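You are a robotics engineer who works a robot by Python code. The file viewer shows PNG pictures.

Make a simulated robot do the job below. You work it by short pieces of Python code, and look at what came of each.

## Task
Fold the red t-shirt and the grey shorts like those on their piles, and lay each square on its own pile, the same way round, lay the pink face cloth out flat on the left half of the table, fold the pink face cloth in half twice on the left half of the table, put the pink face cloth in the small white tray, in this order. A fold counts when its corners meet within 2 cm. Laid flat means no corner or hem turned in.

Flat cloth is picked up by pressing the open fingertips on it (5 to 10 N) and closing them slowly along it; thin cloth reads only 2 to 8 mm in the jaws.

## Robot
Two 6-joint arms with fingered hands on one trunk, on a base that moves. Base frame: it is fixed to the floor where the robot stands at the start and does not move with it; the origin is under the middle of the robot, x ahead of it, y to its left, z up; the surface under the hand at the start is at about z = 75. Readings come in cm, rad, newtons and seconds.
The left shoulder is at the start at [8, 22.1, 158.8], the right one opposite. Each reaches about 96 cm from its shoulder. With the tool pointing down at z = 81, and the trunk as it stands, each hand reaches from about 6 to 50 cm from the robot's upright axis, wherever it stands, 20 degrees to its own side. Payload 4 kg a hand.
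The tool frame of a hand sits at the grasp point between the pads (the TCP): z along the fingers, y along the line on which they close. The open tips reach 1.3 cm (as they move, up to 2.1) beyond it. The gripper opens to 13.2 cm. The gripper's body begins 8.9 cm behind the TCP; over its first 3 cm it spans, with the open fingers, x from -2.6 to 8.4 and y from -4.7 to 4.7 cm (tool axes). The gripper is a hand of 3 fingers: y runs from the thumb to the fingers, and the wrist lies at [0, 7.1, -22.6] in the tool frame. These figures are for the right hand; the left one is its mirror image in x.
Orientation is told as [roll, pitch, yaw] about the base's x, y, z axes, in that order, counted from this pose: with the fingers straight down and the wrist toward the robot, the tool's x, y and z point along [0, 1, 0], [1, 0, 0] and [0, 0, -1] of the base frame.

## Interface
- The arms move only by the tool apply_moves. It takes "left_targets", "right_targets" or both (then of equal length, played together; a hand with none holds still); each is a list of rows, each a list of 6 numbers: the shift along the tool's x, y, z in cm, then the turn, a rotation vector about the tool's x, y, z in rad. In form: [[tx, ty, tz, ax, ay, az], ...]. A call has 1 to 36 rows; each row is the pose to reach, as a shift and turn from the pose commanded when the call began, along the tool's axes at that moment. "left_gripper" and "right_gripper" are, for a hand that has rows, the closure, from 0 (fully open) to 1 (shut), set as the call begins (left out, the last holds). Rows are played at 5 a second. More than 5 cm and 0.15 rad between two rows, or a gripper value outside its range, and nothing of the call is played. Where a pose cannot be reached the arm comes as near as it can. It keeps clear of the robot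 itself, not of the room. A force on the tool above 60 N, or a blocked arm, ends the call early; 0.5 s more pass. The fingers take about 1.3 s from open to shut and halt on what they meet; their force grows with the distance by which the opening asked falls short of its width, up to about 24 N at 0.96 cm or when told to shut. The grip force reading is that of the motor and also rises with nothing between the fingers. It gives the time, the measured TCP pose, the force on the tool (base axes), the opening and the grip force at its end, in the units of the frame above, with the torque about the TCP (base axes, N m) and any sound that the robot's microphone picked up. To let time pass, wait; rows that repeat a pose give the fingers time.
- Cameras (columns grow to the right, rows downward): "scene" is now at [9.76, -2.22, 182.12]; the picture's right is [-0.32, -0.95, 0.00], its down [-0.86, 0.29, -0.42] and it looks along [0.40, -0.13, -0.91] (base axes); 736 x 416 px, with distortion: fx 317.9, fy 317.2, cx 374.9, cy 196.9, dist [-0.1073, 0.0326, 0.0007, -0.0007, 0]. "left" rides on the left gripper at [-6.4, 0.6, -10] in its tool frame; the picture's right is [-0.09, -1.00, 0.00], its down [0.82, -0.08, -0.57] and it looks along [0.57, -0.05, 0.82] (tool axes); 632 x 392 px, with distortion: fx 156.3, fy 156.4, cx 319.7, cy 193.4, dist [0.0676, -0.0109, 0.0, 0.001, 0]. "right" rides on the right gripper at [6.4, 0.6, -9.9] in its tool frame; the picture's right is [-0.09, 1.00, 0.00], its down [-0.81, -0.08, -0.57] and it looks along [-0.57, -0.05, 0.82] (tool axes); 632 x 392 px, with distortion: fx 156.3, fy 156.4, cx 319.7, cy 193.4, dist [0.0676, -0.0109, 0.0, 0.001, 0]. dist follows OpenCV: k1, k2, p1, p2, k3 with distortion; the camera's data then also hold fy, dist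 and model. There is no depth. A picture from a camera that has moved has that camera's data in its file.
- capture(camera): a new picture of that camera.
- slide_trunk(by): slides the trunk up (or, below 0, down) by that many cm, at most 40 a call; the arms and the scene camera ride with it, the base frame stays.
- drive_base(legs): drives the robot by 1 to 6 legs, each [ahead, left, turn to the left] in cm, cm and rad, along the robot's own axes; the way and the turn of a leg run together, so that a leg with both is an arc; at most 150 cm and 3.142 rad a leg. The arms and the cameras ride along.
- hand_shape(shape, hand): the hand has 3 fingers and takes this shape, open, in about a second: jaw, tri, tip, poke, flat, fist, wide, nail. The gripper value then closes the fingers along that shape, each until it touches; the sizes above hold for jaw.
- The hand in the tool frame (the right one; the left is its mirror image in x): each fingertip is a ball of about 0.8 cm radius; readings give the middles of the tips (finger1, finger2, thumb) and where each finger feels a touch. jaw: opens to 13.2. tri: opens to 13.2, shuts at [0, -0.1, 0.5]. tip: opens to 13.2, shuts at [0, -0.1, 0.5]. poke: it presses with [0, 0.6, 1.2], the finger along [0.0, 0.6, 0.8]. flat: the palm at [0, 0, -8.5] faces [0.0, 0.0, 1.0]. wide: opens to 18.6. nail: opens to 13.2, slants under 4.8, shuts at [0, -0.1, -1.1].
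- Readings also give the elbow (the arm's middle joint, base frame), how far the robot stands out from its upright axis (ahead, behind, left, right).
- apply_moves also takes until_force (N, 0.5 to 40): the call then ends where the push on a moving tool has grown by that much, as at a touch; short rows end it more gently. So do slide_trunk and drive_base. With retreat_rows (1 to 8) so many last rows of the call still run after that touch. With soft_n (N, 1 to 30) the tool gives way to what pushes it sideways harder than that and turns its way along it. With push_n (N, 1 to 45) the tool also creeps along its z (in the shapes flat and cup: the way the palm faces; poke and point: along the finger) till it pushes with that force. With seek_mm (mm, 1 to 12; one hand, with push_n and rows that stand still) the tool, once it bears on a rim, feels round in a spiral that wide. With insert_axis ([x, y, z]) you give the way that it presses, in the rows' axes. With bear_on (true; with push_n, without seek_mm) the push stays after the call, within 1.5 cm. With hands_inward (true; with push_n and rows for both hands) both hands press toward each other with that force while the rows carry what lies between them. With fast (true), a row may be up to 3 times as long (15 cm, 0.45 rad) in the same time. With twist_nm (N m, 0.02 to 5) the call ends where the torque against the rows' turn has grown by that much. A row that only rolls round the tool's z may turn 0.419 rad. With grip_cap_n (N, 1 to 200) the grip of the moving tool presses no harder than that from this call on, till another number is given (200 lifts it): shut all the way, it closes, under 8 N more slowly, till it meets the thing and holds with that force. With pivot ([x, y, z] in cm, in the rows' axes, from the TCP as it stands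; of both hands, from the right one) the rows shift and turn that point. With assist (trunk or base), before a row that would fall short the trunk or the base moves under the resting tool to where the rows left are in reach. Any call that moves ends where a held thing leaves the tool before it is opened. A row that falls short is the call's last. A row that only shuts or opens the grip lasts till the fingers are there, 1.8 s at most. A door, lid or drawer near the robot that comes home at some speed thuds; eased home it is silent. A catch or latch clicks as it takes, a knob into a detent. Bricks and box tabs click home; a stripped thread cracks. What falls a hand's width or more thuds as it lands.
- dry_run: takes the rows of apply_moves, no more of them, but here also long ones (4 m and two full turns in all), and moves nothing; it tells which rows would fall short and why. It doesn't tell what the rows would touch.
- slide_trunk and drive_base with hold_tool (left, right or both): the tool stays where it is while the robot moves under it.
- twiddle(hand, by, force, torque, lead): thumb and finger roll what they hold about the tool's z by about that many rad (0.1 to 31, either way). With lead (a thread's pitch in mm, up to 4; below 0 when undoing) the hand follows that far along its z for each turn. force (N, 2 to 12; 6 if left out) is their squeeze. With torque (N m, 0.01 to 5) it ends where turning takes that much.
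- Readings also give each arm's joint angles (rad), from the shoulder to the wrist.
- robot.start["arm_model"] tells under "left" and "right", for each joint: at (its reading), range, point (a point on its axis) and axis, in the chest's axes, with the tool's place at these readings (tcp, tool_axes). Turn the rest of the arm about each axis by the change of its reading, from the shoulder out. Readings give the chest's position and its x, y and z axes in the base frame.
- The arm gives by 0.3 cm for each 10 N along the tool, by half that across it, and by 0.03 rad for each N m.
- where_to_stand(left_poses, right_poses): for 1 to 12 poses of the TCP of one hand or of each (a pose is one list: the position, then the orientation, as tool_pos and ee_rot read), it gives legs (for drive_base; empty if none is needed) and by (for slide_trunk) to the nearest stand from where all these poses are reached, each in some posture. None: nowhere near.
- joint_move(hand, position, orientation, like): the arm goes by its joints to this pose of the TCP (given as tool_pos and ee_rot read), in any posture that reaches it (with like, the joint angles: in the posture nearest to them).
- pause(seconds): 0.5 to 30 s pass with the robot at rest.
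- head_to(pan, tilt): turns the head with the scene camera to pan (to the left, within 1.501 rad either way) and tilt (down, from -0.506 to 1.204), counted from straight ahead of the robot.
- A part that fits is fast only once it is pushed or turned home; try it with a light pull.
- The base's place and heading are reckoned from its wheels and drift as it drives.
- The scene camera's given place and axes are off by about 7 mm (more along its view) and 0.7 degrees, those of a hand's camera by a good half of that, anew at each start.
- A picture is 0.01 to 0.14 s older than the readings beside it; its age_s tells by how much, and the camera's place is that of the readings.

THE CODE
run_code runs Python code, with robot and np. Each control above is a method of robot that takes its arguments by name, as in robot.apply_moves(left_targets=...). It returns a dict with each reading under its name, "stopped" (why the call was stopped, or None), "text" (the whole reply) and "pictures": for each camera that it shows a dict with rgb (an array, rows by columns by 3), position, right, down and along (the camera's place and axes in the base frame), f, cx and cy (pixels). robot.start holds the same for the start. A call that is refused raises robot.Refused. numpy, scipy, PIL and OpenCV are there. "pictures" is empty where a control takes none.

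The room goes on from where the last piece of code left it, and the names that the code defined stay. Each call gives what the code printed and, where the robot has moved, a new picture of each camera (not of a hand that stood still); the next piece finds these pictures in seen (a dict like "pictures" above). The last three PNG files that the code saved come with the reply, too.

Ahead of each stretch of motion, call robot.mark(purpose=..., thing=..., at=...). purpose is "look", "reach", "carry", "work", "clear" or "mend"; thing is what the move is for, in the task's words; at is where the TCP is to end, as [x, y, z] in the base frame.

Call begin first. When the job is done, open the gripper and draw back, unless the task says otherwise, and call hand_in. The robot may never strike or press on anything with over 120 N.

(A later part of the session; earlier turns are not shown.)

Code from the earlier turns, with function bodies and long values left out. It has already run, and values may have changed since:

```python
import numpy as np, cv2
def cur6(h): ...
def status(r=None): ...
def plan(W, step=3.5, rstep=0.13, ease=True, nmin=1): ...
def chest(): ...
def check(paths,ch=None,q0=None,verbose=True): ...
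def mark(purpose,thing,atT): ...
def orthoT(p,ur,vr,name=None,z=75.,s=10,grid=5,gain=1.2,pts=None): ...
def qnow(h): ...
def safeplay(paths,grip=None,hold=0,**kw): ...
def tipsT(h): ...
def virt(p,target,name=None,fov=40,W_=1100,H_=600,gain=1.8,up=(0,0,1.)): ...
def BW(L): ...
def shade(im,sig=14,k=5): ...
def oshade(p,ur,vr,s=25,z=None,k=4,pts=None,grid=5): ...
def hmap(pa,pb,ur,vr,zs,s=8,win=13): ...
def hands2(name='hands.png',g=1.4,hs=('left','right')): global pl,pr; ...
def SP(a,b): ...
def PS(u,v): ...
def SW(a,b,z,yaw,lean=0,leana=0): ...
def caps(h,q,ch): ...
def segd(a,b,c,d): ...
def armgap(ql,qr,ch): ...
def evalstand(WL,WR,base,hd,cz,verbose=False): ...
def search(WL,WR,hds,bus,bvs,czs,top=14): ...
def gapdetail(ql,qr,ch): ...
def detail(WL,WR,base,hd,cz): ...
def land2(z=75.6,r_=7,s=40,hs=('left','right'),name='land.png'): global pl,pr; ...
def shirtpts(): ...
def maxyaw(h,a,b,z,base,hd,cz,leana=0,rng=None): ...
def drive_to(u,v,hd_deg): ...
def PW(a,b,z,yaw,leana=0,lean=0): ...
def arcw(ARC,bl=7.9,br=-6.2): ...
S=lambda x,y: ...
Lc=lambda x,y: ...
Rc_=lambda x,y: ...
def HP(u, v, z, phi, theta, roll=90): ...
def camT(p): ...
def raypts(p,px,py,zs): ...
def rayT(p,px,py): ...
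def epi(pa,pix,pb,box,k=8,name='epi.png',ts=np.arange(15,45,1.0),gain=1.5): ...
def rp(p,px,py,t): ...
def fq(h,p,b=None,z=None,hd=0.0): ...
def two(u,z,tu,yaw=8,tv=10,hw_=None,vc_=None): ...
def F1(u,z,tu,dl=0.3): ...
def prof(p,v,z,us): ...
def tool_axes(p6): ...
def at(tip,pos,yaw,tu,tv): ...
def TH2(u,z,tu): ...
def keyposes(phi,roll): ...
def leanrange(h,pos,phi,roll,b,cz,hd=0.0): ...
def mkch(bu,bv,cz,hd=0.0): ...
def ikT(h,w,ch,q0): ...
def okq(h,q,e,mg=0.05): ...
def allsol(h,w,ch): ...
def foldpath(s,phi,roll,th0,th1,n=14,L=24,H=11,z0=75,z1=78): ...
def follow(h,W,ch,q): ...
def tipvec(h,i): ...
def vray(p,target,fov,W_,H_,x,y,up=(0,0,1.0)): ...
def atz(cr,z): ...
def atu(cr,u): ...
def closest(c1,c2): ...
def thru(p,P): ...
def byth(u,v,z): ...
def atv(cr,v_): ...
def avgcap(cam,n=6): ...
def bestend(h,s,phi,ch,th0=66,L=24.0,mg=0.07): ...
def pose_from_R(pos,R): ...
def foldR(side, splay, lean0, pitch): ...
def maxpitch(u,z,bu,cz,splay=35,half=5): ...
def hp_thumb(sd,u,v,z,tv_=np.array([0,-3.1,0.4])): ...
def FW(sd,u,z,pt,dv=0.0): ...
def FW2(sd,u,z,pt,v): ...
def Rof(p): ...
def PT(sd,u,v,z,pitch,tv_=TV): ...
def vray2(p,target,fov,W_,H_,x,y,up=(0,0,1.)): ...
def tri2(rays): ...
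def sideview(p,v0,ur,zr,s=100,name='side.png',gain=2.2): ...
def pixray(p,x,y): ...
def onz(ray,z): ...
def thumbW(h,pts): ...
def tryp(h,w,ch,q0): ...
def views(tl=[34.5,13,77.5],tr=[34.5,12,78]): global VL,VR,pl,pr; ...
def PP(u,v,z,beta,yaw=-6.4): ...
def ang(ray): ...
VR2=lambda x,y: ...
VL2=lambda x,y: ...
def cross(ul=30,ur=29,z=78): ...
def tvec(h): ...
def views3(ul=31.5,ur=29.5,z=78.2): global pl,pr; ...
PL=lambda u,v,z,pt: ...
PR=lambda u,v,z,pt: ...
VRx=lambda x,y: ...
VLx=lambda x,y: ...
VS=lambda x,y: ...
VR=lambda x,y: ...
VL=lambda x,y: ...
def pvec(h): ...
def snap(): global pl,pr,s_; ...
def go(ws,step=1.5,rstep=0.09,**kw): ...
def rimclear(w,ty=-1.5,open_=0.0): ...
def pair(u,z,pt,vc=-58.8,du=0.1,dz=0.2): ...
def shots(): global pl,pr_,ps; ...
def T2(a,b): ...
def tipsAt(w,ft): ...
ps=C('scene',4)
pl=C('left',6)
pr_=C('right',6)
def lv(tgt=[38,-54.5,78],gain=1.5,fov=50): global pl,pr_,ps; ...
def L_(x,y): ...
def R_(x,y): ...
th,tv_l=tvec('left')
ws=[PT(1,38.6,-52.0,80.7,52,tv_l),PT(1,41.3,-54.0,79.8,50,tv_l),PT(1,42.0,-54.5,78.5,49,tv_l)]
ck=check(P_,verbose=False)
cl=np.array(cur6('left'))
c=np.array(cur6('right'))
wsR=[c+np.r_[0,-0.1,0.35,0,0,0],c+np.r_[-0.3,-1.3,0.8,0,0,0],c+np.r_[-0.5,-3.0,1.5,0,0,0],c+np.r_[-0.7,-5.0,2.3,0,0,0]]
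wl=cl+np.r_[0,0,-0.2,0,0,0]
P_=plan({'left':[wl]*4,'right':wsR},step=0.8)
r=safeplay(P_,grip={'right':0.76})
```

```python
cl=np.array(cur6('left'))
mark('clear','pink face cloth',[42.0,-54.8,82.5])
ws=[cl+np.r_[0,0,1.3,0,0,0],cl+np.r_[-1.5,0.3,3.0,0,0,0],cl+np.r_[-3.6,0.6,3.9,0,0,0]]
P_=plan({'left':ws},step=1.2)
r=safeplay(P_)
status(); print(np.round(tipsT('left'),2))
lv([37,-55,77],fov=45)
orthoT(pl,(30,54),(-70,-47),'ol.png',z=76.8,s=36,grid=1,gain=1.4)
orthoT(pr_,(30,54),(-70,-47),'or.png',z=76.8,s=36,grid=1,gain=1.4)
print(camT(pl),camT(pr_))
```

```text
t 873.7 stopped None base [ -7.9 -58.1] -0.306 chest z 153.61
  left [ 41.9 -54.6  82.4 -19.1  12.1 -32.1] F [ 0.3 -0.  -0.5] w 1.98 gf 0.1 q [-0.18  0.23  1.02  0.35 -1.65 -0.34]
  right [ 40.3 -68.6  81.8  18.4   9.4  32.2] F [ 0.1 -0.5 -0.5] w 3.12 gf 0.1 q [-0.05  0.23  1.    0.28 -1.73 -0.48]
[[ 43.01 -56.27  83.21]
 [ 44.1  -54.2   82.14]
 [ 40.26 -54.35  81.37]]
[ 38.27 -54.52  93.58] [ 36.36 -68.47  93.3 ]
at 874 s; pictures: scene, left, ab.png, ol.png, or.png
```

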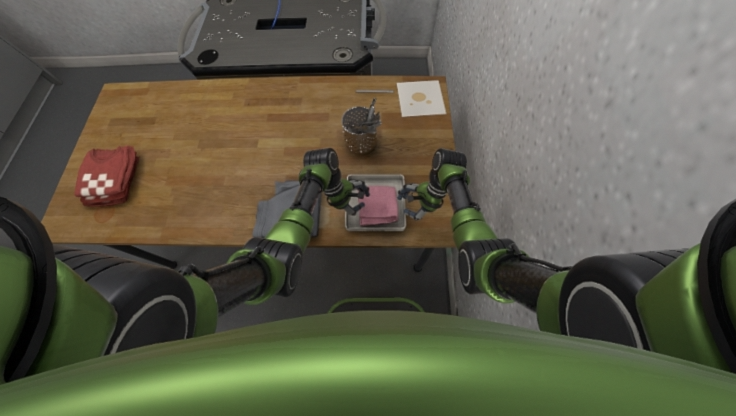

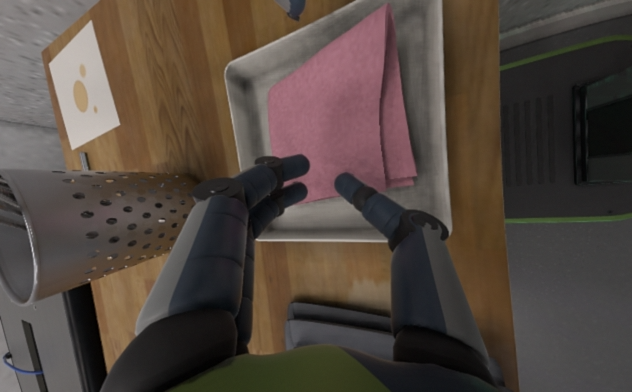

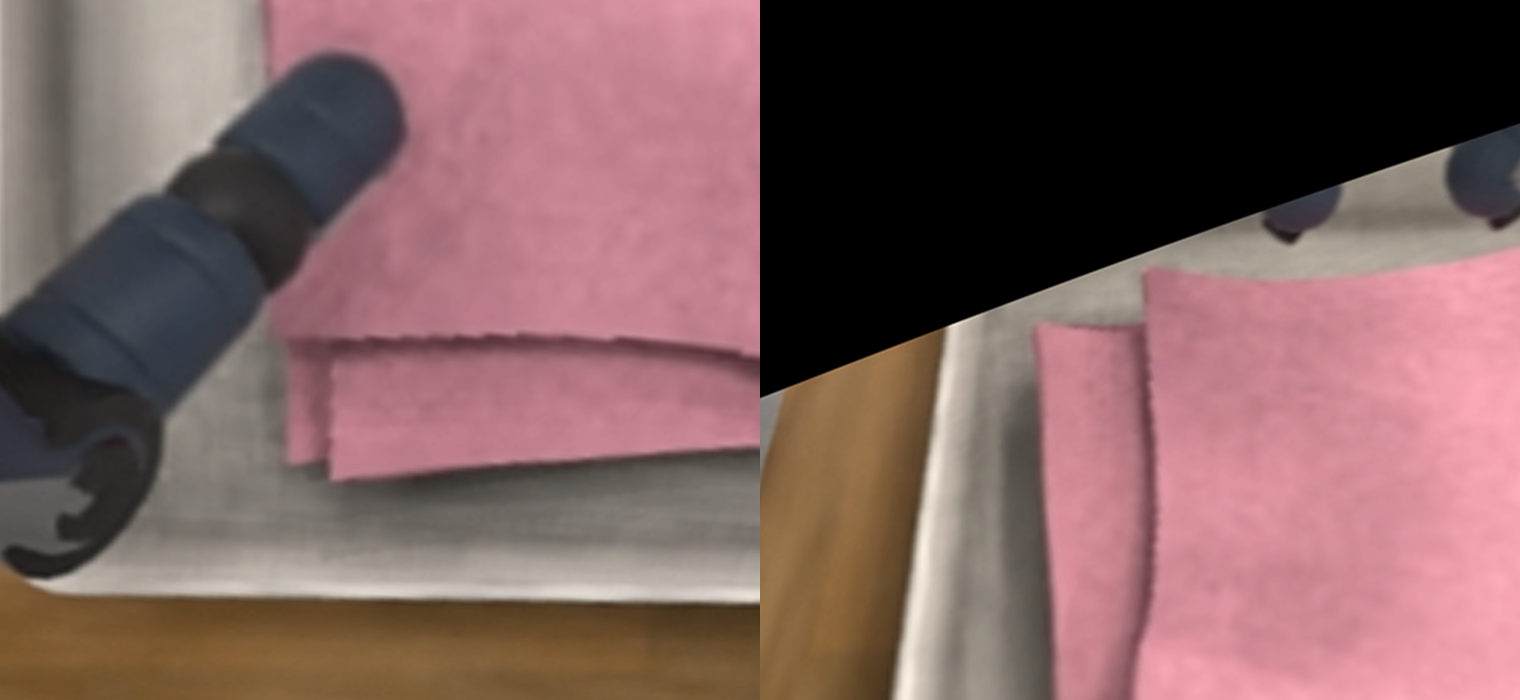

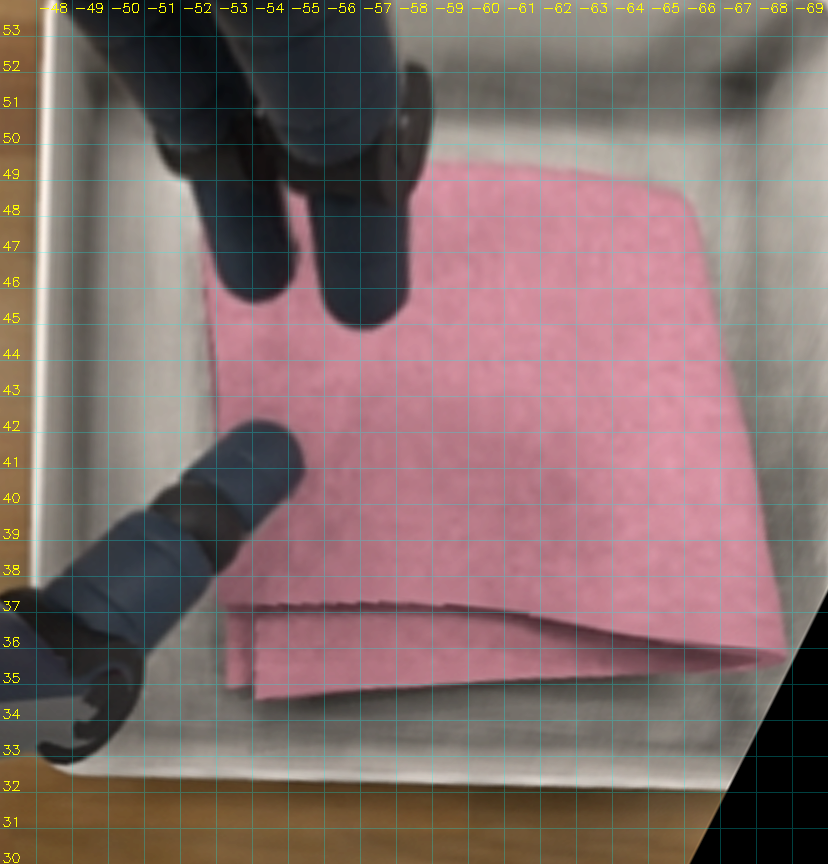

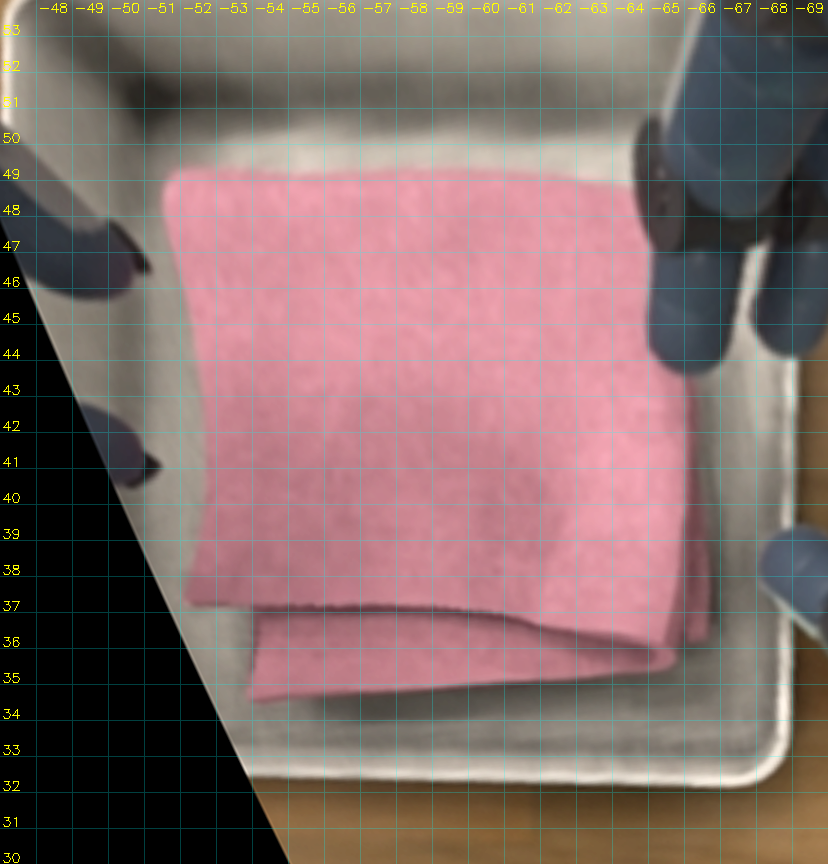

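```python
plE=pl; prE=pr_
tg=[37,-55,77]
def L_(x,y): return vray2(pl,tg,45,760,700,x,y,up=(1,0,0))
def R_(x,y): return vray2(pr_,tg,45,760,700,x-760,y)
print('L4',tri2([L_(272,336),R_(1146,268)]),'L3',tri2([L_(332,481),R_(1036,323)]))
def byvec(p,o,tv_):
    w=np.r_[0,0,0,o].astype(float); w[:3]=np.array(p)-Rof(w)@np.array(tv_); return w
ftr=np.array(r['right_fingertips']); print(ftr)
thr=ftr[2]
cl=np.array(cur6('left'))
for dl in [0,3]:
  qL=check(plan({'left':[cl+np.r_[-2*(dl>0),dl+0.01,0,0,0,0]]},step=1.5),verbose=False)['left'][0][-1]
  for o in [(14,0,32),(8,4,24),(5,5,18),(0,6,12),(10,6,20)]:
    w=byvec([37.4,-64.2,77.65],o,thr)
    ck=check(plan({'right':[w]},step=1.5),verbose=False)
    print(dl,o,np.round(w,1).tolist(),'rim',rimclear(w,ty=-2.4,open_=0.6),'gap',gapdetail(qL,ck['right'][0][-1],chest())[0],np.round(tipsAt(w,ftr)[:2],1).tolist(),round(ck['right'][1],2))
virt(pr_,[37,-64,78],'v2.png',fov=45,W_=1000,H_=800,gain=1.6)
virt(pl,[37,-64,78],'v1.png',fov=40,W_=1000,H_=800,gain=1.6)
```

```text
L4 (array([ 37.27, -53.11,  77.75]), [0.04, 0.04]) L3 (array([ 34.6 , -54.12,  77.07]), [0.01, 0.01])
[[ 1.18  2.38  0.5 ]
 [-1.19  2.48  0.58]
 [ 0.05 -2.48  0.4 ]]
0 (14, 0, 32) [39.8, -63.9, 78.3, 14.0, 0.0, 32.0] rim 0.33 gap (4.5, 'cam', 'cam') [[41.8, -62.2, 78.8], [42.5, -64.1, 77.5]] 0.21
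0 (8, 4, 24) [39.8, -64.1, 78.3, 8.0, 4.0, 24.0] rim 0.71 gap (3.2, 'cam', 'cam') [[42.0, -62.6, 78.6], [42.5, -64.7, 77.6]] 0.01
0 (5, 5, 18) [39.8, -64.2, 78.3, 5.0, 5.0, 18.0] rim 0.89 gap (2.1, 'cam', 'cam') [[42.1, -62.8, 78.4], [42.5, -65.0, 77.7]] 0.02
0 (0, 6, 12) [39.8, -64.4, 78.3, 0.0, 6.0, 12.0] rim 1.02 gap (1.4, 'cam', 'cam') [[42.2, -63.1, 78.3], [42.4, -65.4, 77.7]] 0.02
0 (10, 6, 20) [39.8, -64.0, 78.4, 10.0, 6.0, 20.0] rim 0.7 gap (2.3, 'cam', 'cam') [[41.9, -62.4, 78.7], [42.5, -64.6, 77.9]] 0.01
3 (14, 0, 32) [39.8, -63.9, 78.3, 14.0, 0.0, 32.0] rim 0.33 gap (7.6, 'cam', 'cam') [[41.8, -62.2, 78.8], [42.5, -64.1, 77.5]] 0.21
3 (8, 4, 24) [39.8, -64.1, 78.3, 8.0, 4.0, 24.0] rim 0.71 gap (6.3, 'cam', 'cam') [[42.0, -62.6, 78.6], [42.5, -64.7, 77.6]] 0.01
3 (5, 5, 18) [39.8, -64.2, 78.3, 5.0, 5.0, 18.0] rim 0.89 gap (5.3, 'cam', 'cam') [[42.1, -62.8, 78.4], [42.5, -65.0, 77.7]] 0.02
3 (0, 6, 12) [39.8, -64.4, 78.3, 0.0, 6.0, 12.0] rim 1.02 gap (4.5, 'cam', 'cam') [[42.2, -63.1, 78.3], [42.4, -65.4, 77.7]] 0.02
3 (10, 6, 20) [39.8, -64.0, 78.4, 10.0, 6.0, 20.0] rim 0.7 gap (5.3, 'cam', 'cam') [[41.9, -62.4, 78.7], [42.5, -64.6, 77.9]] 0.01
at 874 s; pictures: v2.png, v1.png
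```

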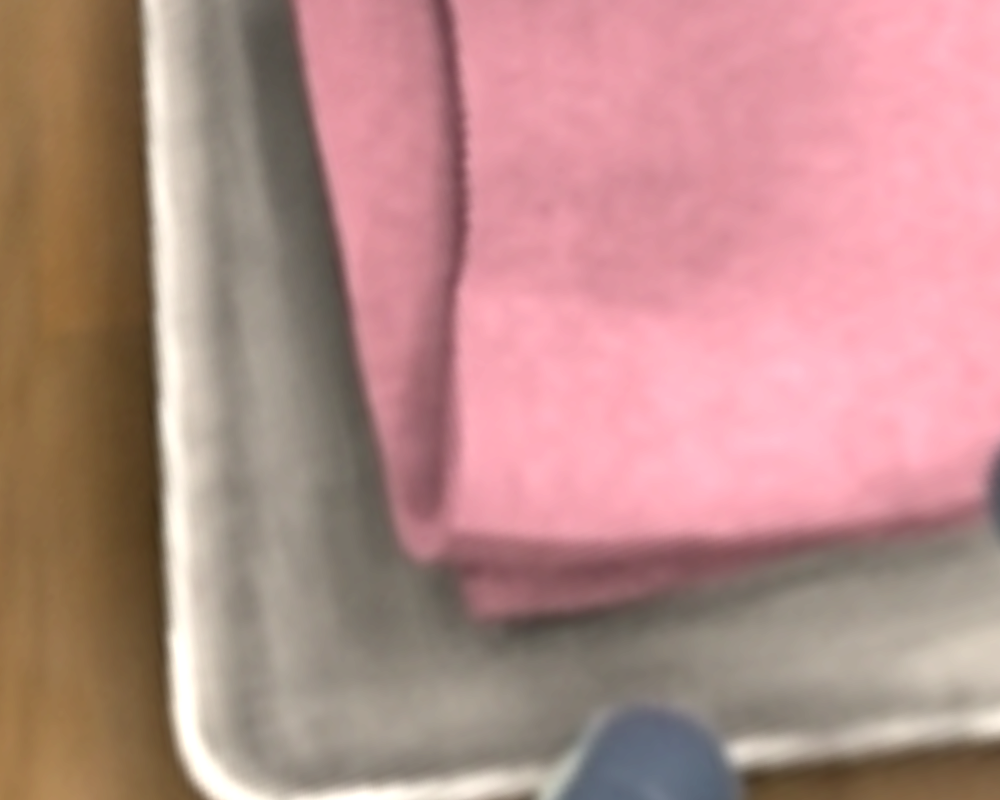

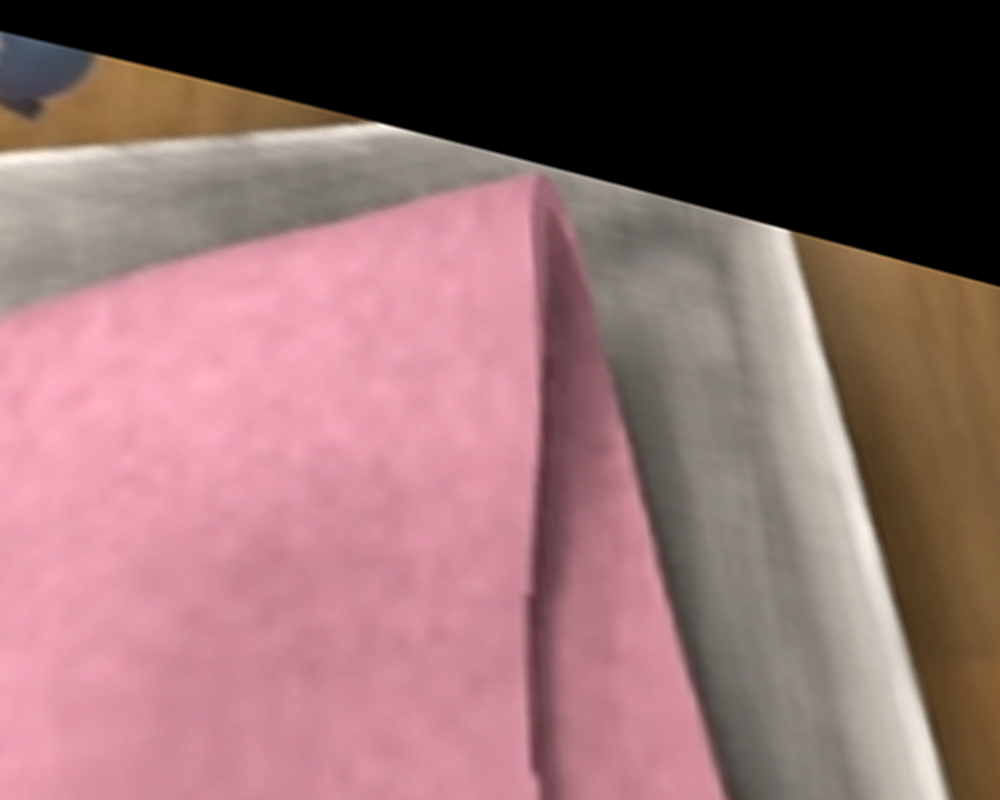

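```python
o=(9,8,27)
ws=[byvec([38.2,-67.3,82.0],(15,9,30),thr),byvec([38.3,-64.5,81.6],(10,8,27),thr),byvec([38.1,-64.0,79.4],o,thr)]
P1_=plan({'right':ws},step=1.3)
qL=qnow('left')
ck=check(P1_,verbose=False); print([gapdetail(qL,q,chest())[0][0] for q in ck['right'][0]],ck['right'][1])
wp=byvec([37.7,-64.0,77.55],o,thr)
print(rimclear(wp,ty=-2.4,open_=0.6),np.round(tipsAt(wp,ftr),1))
print(gapdetail(qL,check(plan({'right':[wp]},step=1.3),verbose=False)['right'][0][-1],chest())[0])
```

```text
[8.3, 8.2, 7.3, 5.9, 4.5, 3.3, 2.9, 2.9, 3.0] 0.008736016194665526
0.34 [[ 42.2 -62.4  78.9]
 [ 42.8 -64.5  77.9]
 [ 37.7 -64.   77.6]]
(3.5, 'cam', 'cam')
at 874 s; pictures: none, as the robot has not moved
```

```python
cl=np.array(cur6('left'))
wl=[cl+np.r_[-0.8,0.8,0,0,0,0],cl+np.r_[-1.6,1.5,0,0,0,0],cl+np.r_[-1.9,1.7,0,0,0,0]]
mark('mend','pink face cloth',[40.1,-63.9,78.4])
r=go(list(zip(wl,ws)),step=1.3)
P_=plan({'right':[wp]},step=0.4)
r=safeplay(P_,hold=3,until_force=4.0)
status(); print(np.round(tipsT('right'),2), r['right_fingertips'])
lv([38,-60,77],fov=65)
orthoT(pl,(30,54),(-70,-47),'ol.png',z=76.8,s=36,grid=1,gain=1.4)
orthoT(pr_,(30,54),(-70,-47),'or.png',z=76.8,s=36,grid=1,gain=1.4)
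print(camT(pl),camT(pr_))
```

```text
True 4.8 0.02
t 877.8 stopped None base [ -7.9 -58.1] -0.306 chest z 153.63
  left [ 39.8 -53.   82.4 -19.1  12.1 -32.1] F [-0.3  0.4  0.4] w 1.98 gf 0.0 q [-0.14  0.16  1.11  0.34 -1.69 -0.36]
  right [ 39.9 -63.8  78.4   8.9   8.1  26.9] F [0.1 1.4 2. ] w 3.17 gf 0.0 q [-0.18  0.34  0.74  0.36 -1.6  -0.24]
[[ 42.05 -62.32  78.94]
 [ 42.59 -64.37  77.89]
 [ 37.51 -63.88  77.56]] [[1.18, 2.38, 0.5], [-1.19, 2.48, 0.58], [0.05, -2.48, 0.4]]
[ 36.11 -52.74  93.54] [ 37.57 -62.45  90.39]
at 878 s; pictures: scene, right, left, ab.png, ol.png, or.png
```

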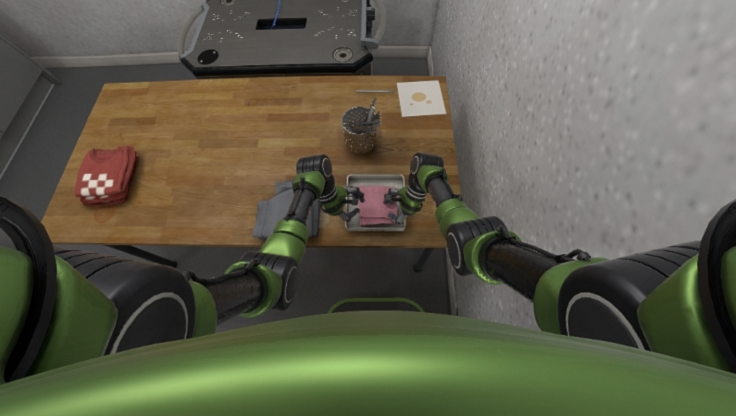

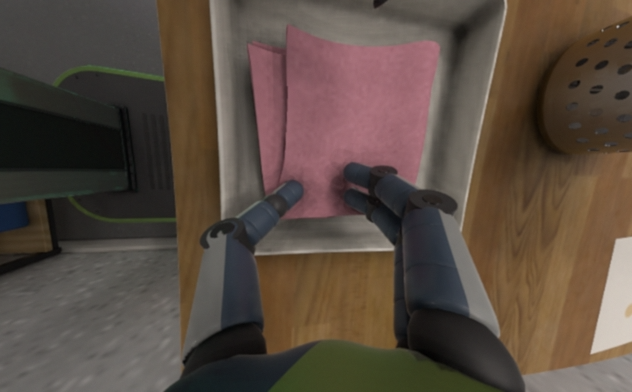

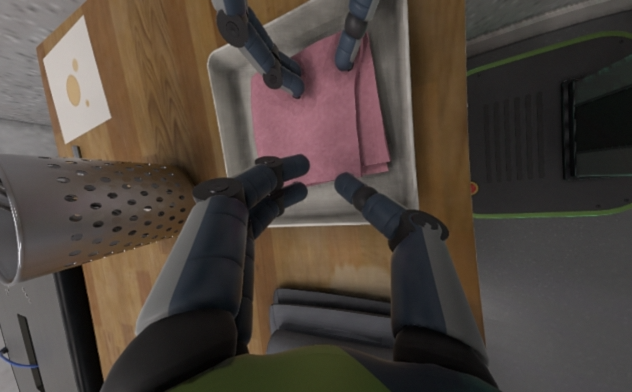

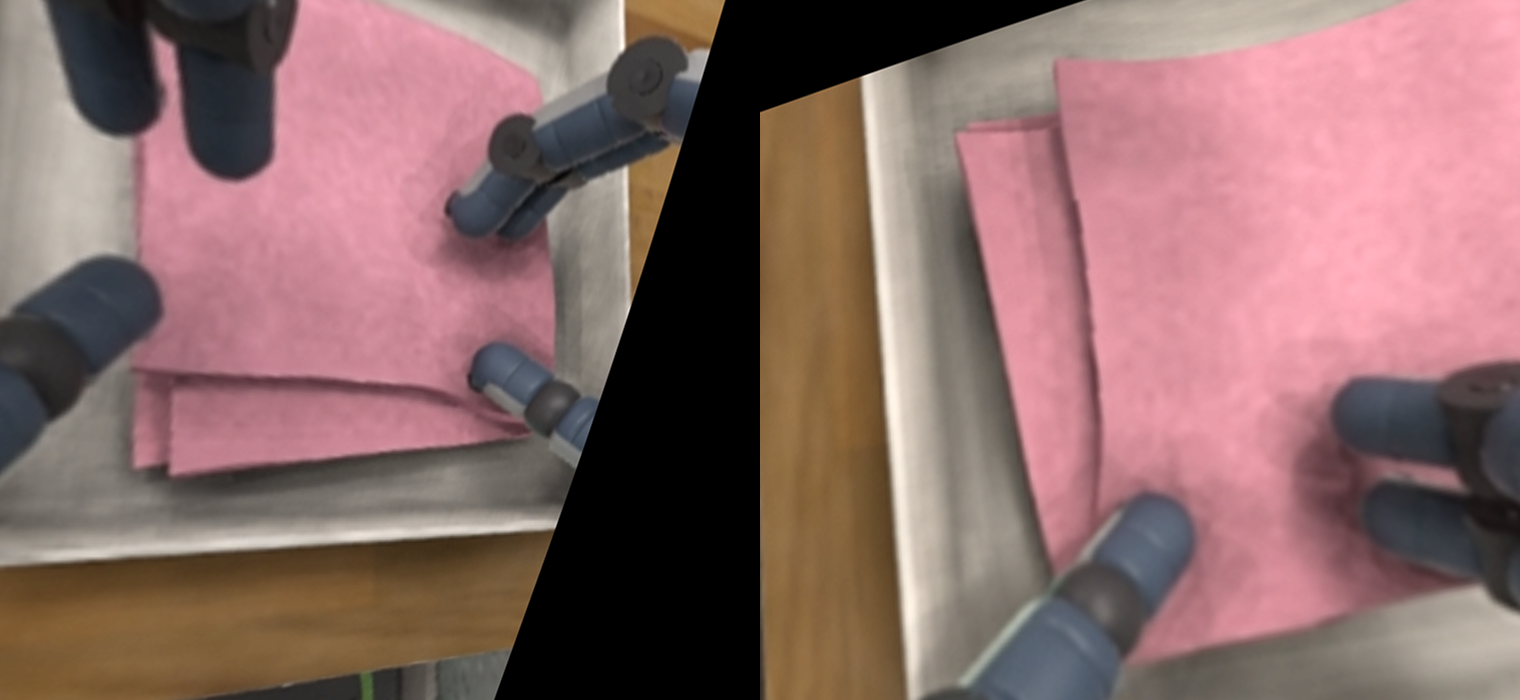

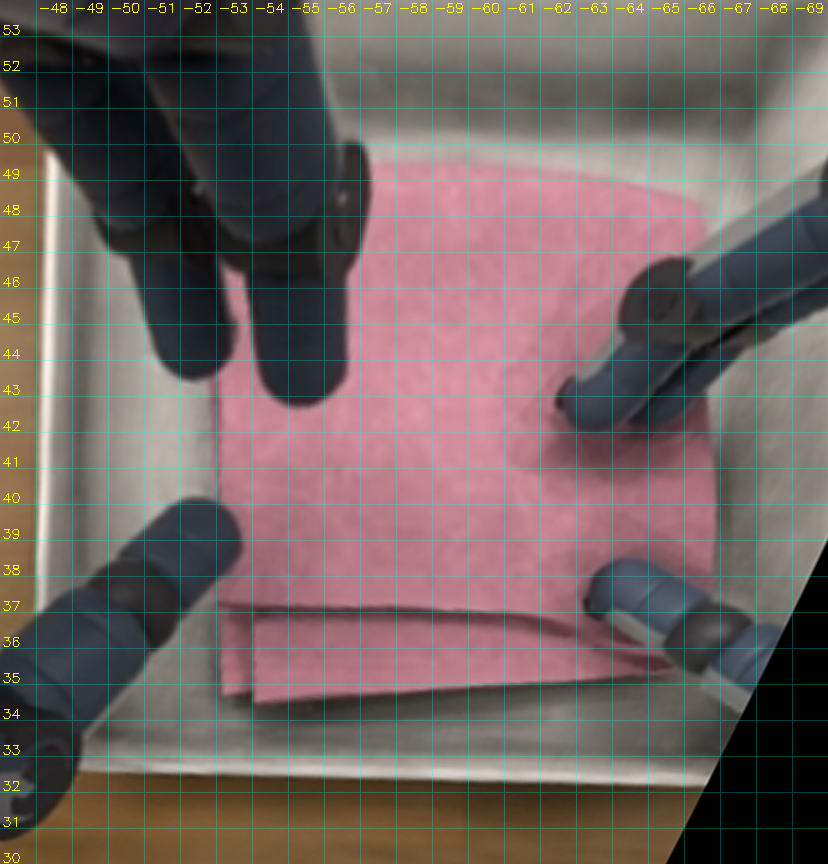

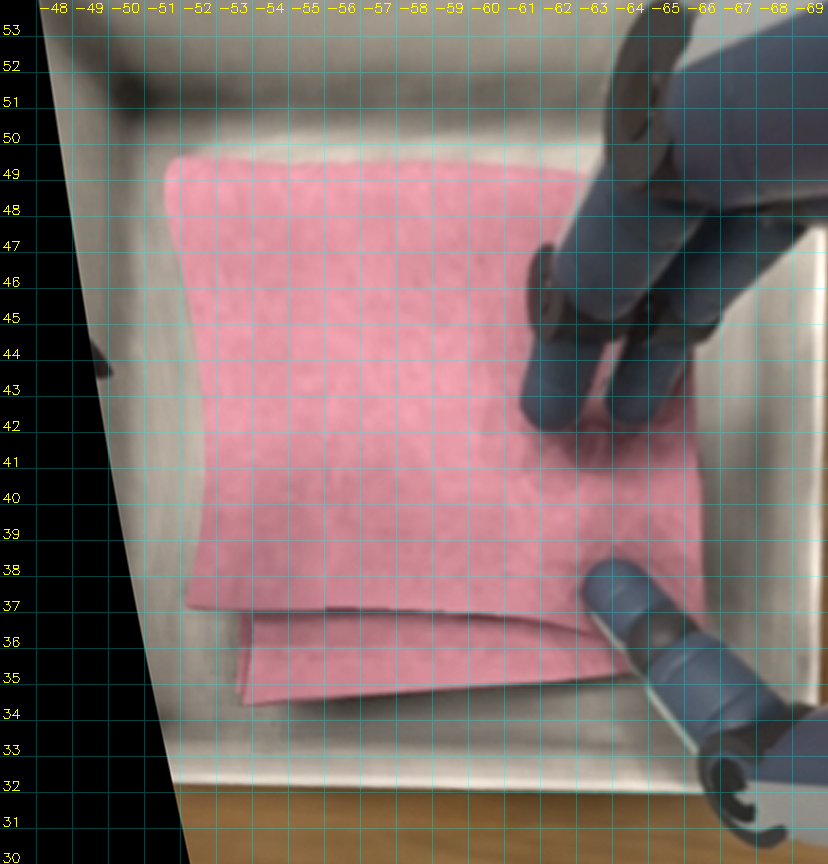

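```python
def Rpes(sd,psi,eps,sig):
    p,e,s=np.radians([psi,eps,sig])
    y=np.array([np.cos(p)*np.cos(e),np.sin(p)*np.cos(e),np.sin(e)])
    x0=np.array([-np.sin(p),np.cos(p),0.0]); z0=np.cross(x0,y)
    z=np.cos(s)*z0-sd*np.sin(s)*x0
    x=np.cross(y,z)
    return np.c_[x,y,z]
from scipy.optimize import least_squares
def o_of(R):
    z=R[:,2]; g=[np.degrees(np.arctan2(R[1,1],R[0,1])),np.degrees(np.arcsin(z[0])),np.degrees(np.arcsin(z[1]))]
    s=least_squares(lambda o:(Rof(np.r_[0,0,0,o])-R).ravel(),g); assert s.cost<1e-6
    return s.x
def pose_pes(sd,p,pes,tv_): 
    R=Rpes(sd,*pes); return np.r_[np.array(p)-R@np.array(tv_),o_of(R)]
def pes_of(sd,w):
    R=Rof(w); y=R[:,1]; psi=np.arctan2(y[1],y[0]); x0=np.array([-np.sin(psi),np.cos(psi),0]); 
    return np.round(np.degrees([psi,np.arcsin(y[2]),np.arcsin(-sd*R[:,2]@x0)]),1)
print(pes_of(1,cur6('left')),pes_of(-1,cur6('right')))
def thumbchain(wd):
    ty=-(wd/2+0.87); f=(wd)/13.2
    tip=np.array([0,ty,0.4]); kn=np.array([0,-5.2-1.9*f,-3.75-1.6*np.sin(f*np.pi/2)]); ba=np.array([0,-3.3,-9.0])
    return tip,kn,ba
def rimc2(w,wd):
    tip,kn,ba=thumbchain(wd); R=Rof(w); best=9
    pts=[(tip+(kn-tip)*t,0.85+0.45*t) for t in np.linspace(0,1,9)]+[(kn+(ba-kn)*t,1.35) for t in np.linspace(0,1,6)]
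    for p,rr in pts:
        q=np.array(w[:3])+R@p
        du=min(abs(q[0]-33.1),abs(q[0]-52.55)); dv=min(abs(q[1]+49.15),abs(q[1]+68.5))
        inside=33<q[0]<52.7 and -68.6<q[1]<-49
        if inside: d=min(du,dv)
        else: d=np.hypot(max(33-q[0],q[0]-52.7,0),max(-68.6-q[1],q[1]+49,0))
        best=min(best,np.hypot(d,max(q[2]-79,0))-rr)
    return round(float(best),2)
wR=pose_pes(-1,[35.8,-67.5,82.0],(5,12,38),thumbchain(10)[0])
ckR=check(plan({'right':[wR]},step=1.5),verbose=False); print('R',np.round(wR,1),ckR['right'][1]); qR=ckR['right'][0][-1]
for pes in [(-30,9,0),(-30,9,8),(-22,9,5),(-35,10,5)]:
  for wd in [5,6.5]:
    tv=thumbchain(wd)[0]
    w=pose_pes(1,[35.7,-51.9,76.85],pes,tv)
    ck=check(plan({'left':[w]},step=1.5),verbose=False)
    ft=np.array([[-1.2,wd/2+0.8,0.5],[1.2,wd/2+0.8,0.5]])
    print(pes,wd,np.round(w,1).tolist(),'rim',rimc2(w,wd),rimclear(w,ty=tv[1],open_=1.9*wd/13.2),'gap',gapdetail(ck['left'][0][-1],qR,chest())[0],np.round(tipsAt(w,ft),1).tolist(),round(ck['left'][1],2),np.round(ck['left'][0][-1],2))
```

```text
[-13.9  21.1  27.6] [ 6.2 11.7 25.7]
R [ 41.5 -67.3  83.5   9.1   6.8  39. ] 0.01669218665780592
(-30, 9, 0) 5 [38.5, -53.5, 77.8, -30.0, 7.8, -4.5] rim -0.05 -0.1 gap (5.0, 'wristball', 'cam') [[40.8, -56.2, 77.8], [42.0, -54.2, 77.8]] 0.0 [-0.43  0.33  0.81 -0.04 -1.68 -0.07]
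(-30, 9, 0) 6.5 [39.2, -53.9, 77.9, -30.0, 7.8, -4.5] rim 0.27 0.24 gap (4.8, 'wristball', 'cam') [[42.1, -57.0, 78.0], [43.3, -54.9, 78.0]] 0.0 [-0.43  0.35  0.77 -0.04 -1.67 -0.07]
(-30, 9, 8) 5 [38.6, -53.5, 77.8, -30.6, 3.7, -11.4] rim 0.11 0.02 gap (7.7, 'wristball', 'cam') [[40.8, -56.2, 78.0], [42.0, -54.2, 77.6]] 0.01 [-0.36  0.35  0.77  0.03 -1.67 -0.21]
(-30, 9, 8) 6.5 [39.2, -53.9, 77.9, -30.6, 3.7, -11.4] rim 0.44 0.35 gap (7.5, 'wristball', 'cam') [[42.1, -57.0, 78.2], [43.3, -54.9, 77.9]] 0.01 [-0.36  0.38  0.73  0.03 -1.66 -0.21]
(-22, 9, 5) 5 [38.7, -53.1, 77.8, -22.4, 6.4, -8.0] rim -0.07 -0.12 gap (7.6, 'wristball', 'cam') [[41.4, -55.5, 77.9], [42.3, -53.3, 77.7]] 0.01 [-0.36  0.33  0.8   0.06 -1.68 -0.05]
(-22, 9, 5) 6.5 [39.4, -53.4, 77.9, -22.4, 6.4, -8.0] rim 0.27 0.23 gap (7.3, 'cam', 'fing') [[42.7, -56.0, 78.1], [43.7, -53.8, 77.9]] 0.01 [-0.36  0.36  0.76  0.06 -1.67 -0.05]
(-35, 10, 5) 5 [38.4, -53.7, 77.8, -35.4, 5.3, -9.8] rim 0.09 0.0 gap (6.3, 'wristball', 'cam') [[40.4, -56.7, 78.0], [41.8, -54.7, 77.8]] 0.0 [-0.4   0.32  0.82 -0.03 -1.67 -0.23]
(-35, 10, 5) 6.5 [39.0, -54.2, 78.0, -35.4, 5.3, -9.8] rim 0.41 0.36 gap (6.1, 'wristball', 'cam') [[41.6, -57.5, 78.3], [43.0, -55.6, 78.1]] 0.0 [-0.4   0.35  0.78 -0.03 -1.66 -0.23]
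at 878 s; pictures: none, as the robot has not moved
```

```python
cl=np.array(cur6('left')); cr=np.array(cur6('right'))
PES=(-33,10.5,5); tv7=thumbchain(7)[0]
wRw=np.r_[40.5,-69.5,83.5,12,7,37]
wl=[cl+np.r_[-0.2,0.2,0,0,0,0], pose_pes(1,[35.9,-51.3,81.0],(-22,16,18),tv7), pose_pes(1,[35.9,-51.7,79.7],PES,tv7)]
wr=[cr+np.r_[0,-0.1,2.2,0,0,0], np.r_[40.2,-67.3,82.8,11,7.5,33], wRw]
mark('mend','pink face cloth',[39.5,-54.1,80.8])
P_=plan({'left':wl,'right':wr},step=1.4,rstep=0.09)
ck=check(P_,verbose=False)
gs=[gapdetail(a,b,chest())[0][0] for a,b in zip(ck['left'][0],ck['right'][0])]; print(gs,ck['left'][1],ck['right'][1])
print([rimc2(x,7) for x in P_['left']],[rimc2(x,3.1) for x in P_['right']])
assert min(gs)>3.2
r=safeplay(P_,grip={'left':1-7/13.2})
status(); print(np.round(tipsT('left'),2), r['left_fingertips'])
lv([37,-54,77],fov=45)
orthoT(pl,(30,54),(-70,-47),'ol.png',z=76.8,s=36,grid=1,gain=1.4)
orthoT(pr_,(30,54),(-70,-47),'or.png',z=76.8,s=36,grid=1,gain=1.4)
print(camT(pl),camT(pr_))
```

```text
[5.0, 5.0, 4.9, 5.2, 6.1, 7.1, 7.8, 8.1, 8.2, 8.2, 8.1] 0.011658276685166957 0.01874232490739927
[2.23, 2.14, 2.18, 2.22, 2.15, 2.04, 1.88, 1.77, 1.76, 1.75] [1.22, 2.12, 3.04, 2.78, 2.37, 2.3, 2.49, 2.72, 2.86, 2.89]
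t 880.2 stopped None base [ -7.9 -58.1] -0.306 chest z 153.66
  left [ 39.7 -54.1  80.7 -33.5   6.3 -10.2] F [-1.  -0.3 -0.5] w 6.95 gf 0.0 q [-0.38  0.3   0.95 -0.02 -1.76 -0.22]
  right [ 40.6 -69.5  83.4  12.    6.7  37.3] F [ 0.6 -0.6  0.6] w 3.06 gf 0.1 q [ 0.03  0.28  0.92  0.38 -1.82 -0.5 ]
[[ 42.68 -57.51  81.17]
 [ 44.02 -55.49  80.96]
 [ 36.21 -51.86  79.44]] [[-1.19, 4.32, 0.49], [1.24, 4.3, 0.48], [0.02, -4.36, 0.48]]
[ 35.78 -57.65  91.33] [ 37.89 -70.42  95.33]
at 880 s; pictures: scene, right, left, ab.png, ol.png, or.png
```

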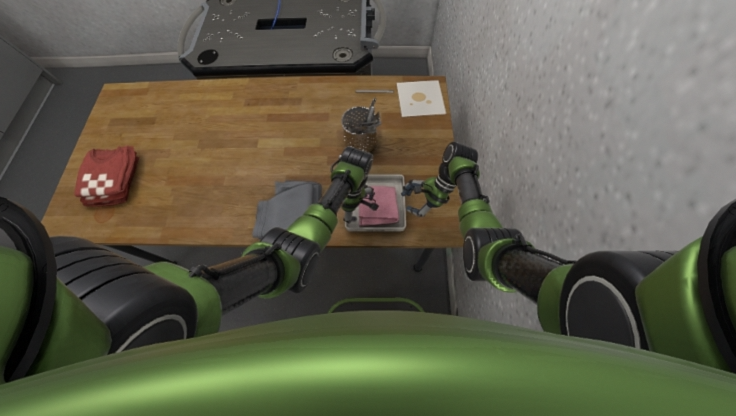

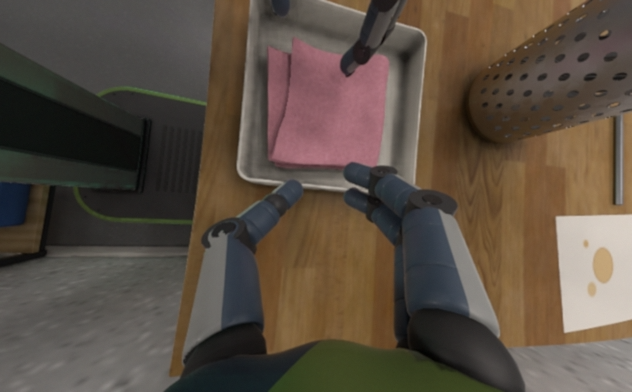

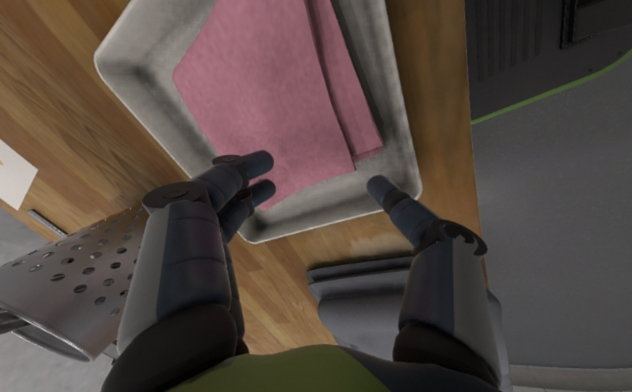

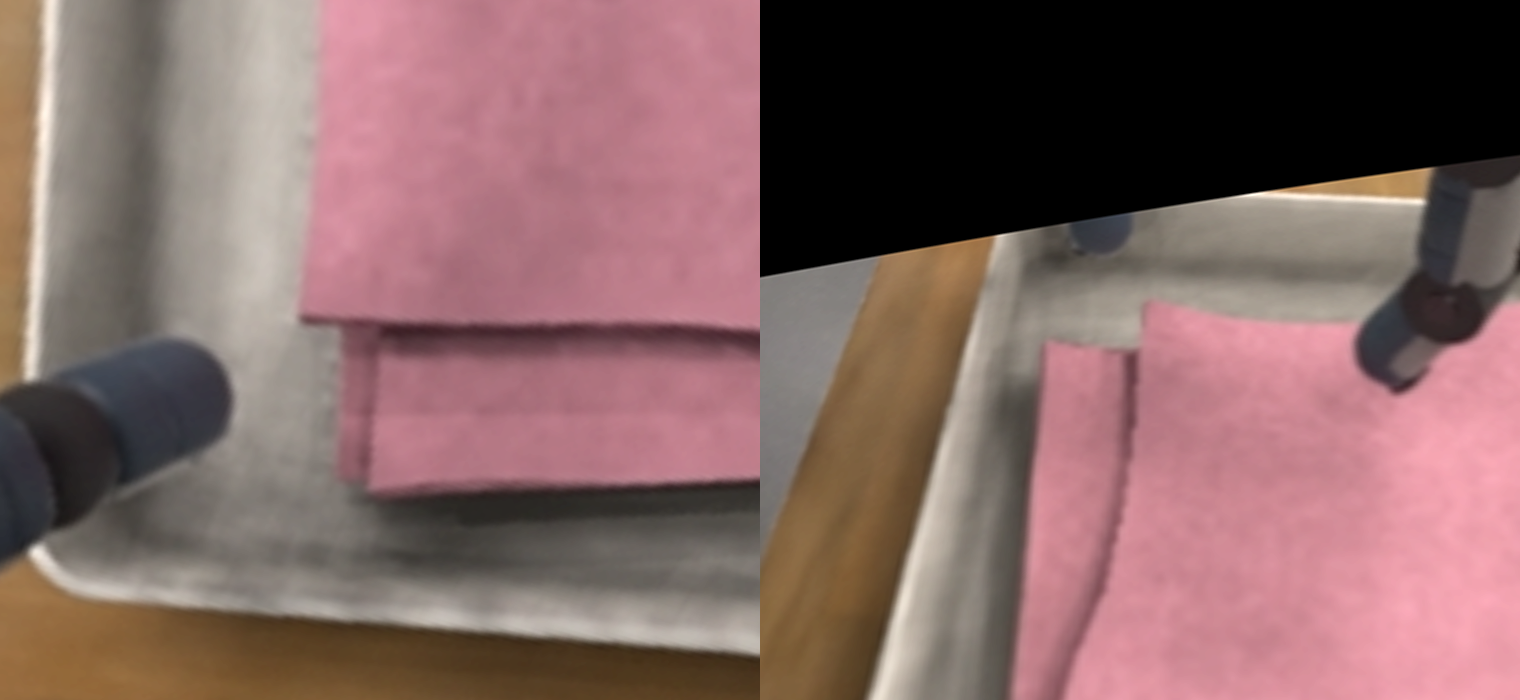

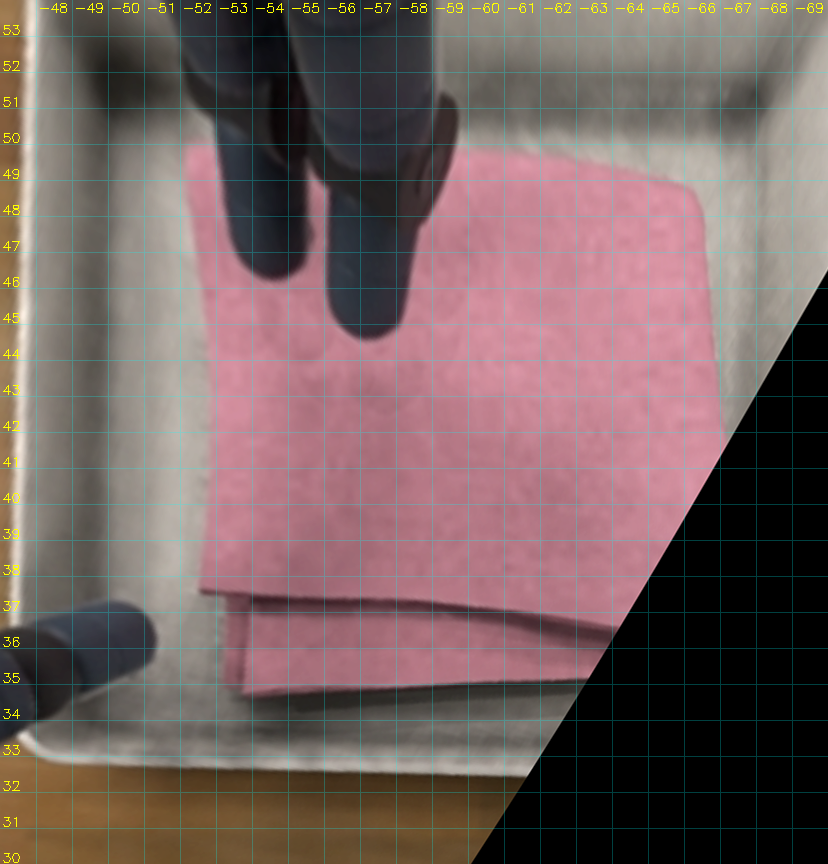

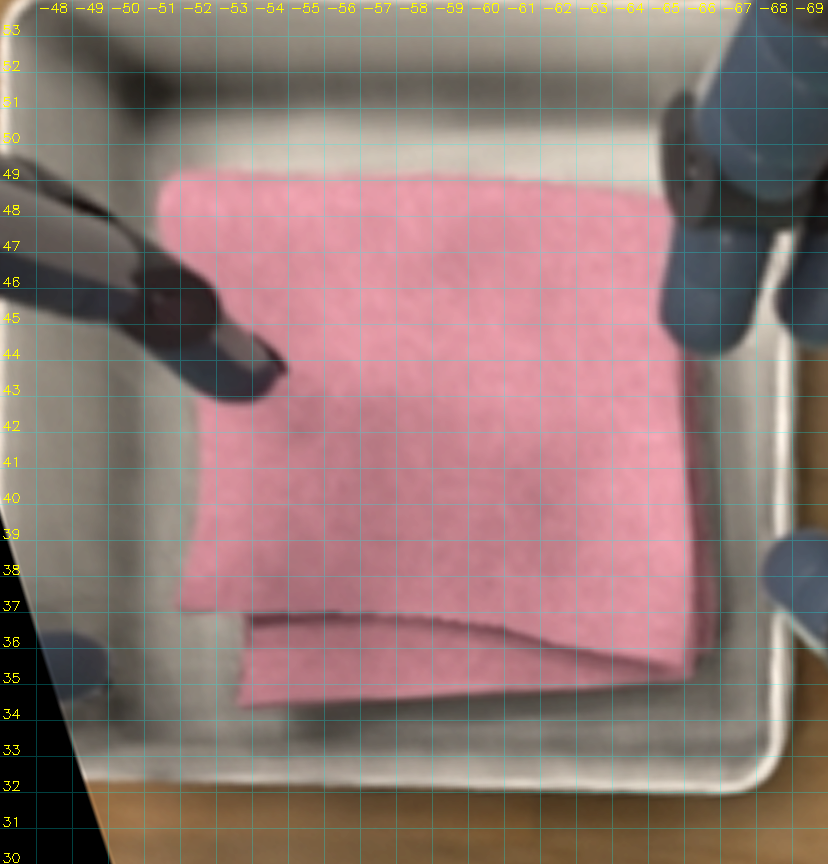

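```python
ftl=np.array(r['left_fingertips']); tv7=ftl[2]
w=pose_pes(1,[36.0,-51.95,76.85],PES,tv7)
P_=plan({'left':[w]},step=0.7)
print([rimc2(x,7) for x in P_['left']])
r=safeplay(P_,hold=1,until_force=5)
status(); print(np.round(tipsT('left'),2))
lv([37,-53.5,77],fov=40)
```

```text
[1.71, 1.48, 1.24, 1.0, 0.84, 0.73]
t 882.0 stopped None base [ -7.9 -58.1] -0.306 chest z 153.66
  left [ 39.4 -54.1  78.1 -33.6   5.9  -9.8] F [ 0.3 -1.1 -0.6] w 6.95 gf 0.1 q [-0.39  0.35  0.78 -0.02 -1.65 -0.2 ]
  right [ 40.6 -69.5  83.4  12.    6.7  37.3] F [-0.5  0.8  0.8] w 3.06 gf 0.2 q [ 0.03  0.28  0.92  0.38 -1.82 -0.5 ]
[[ 42.31 -57.53  78.53]
 [ 43.65 -55.51  78.33]
 [ 35.83 -51.87  76.89]]
at 882 s; pictures: scene, left, ab.png
```

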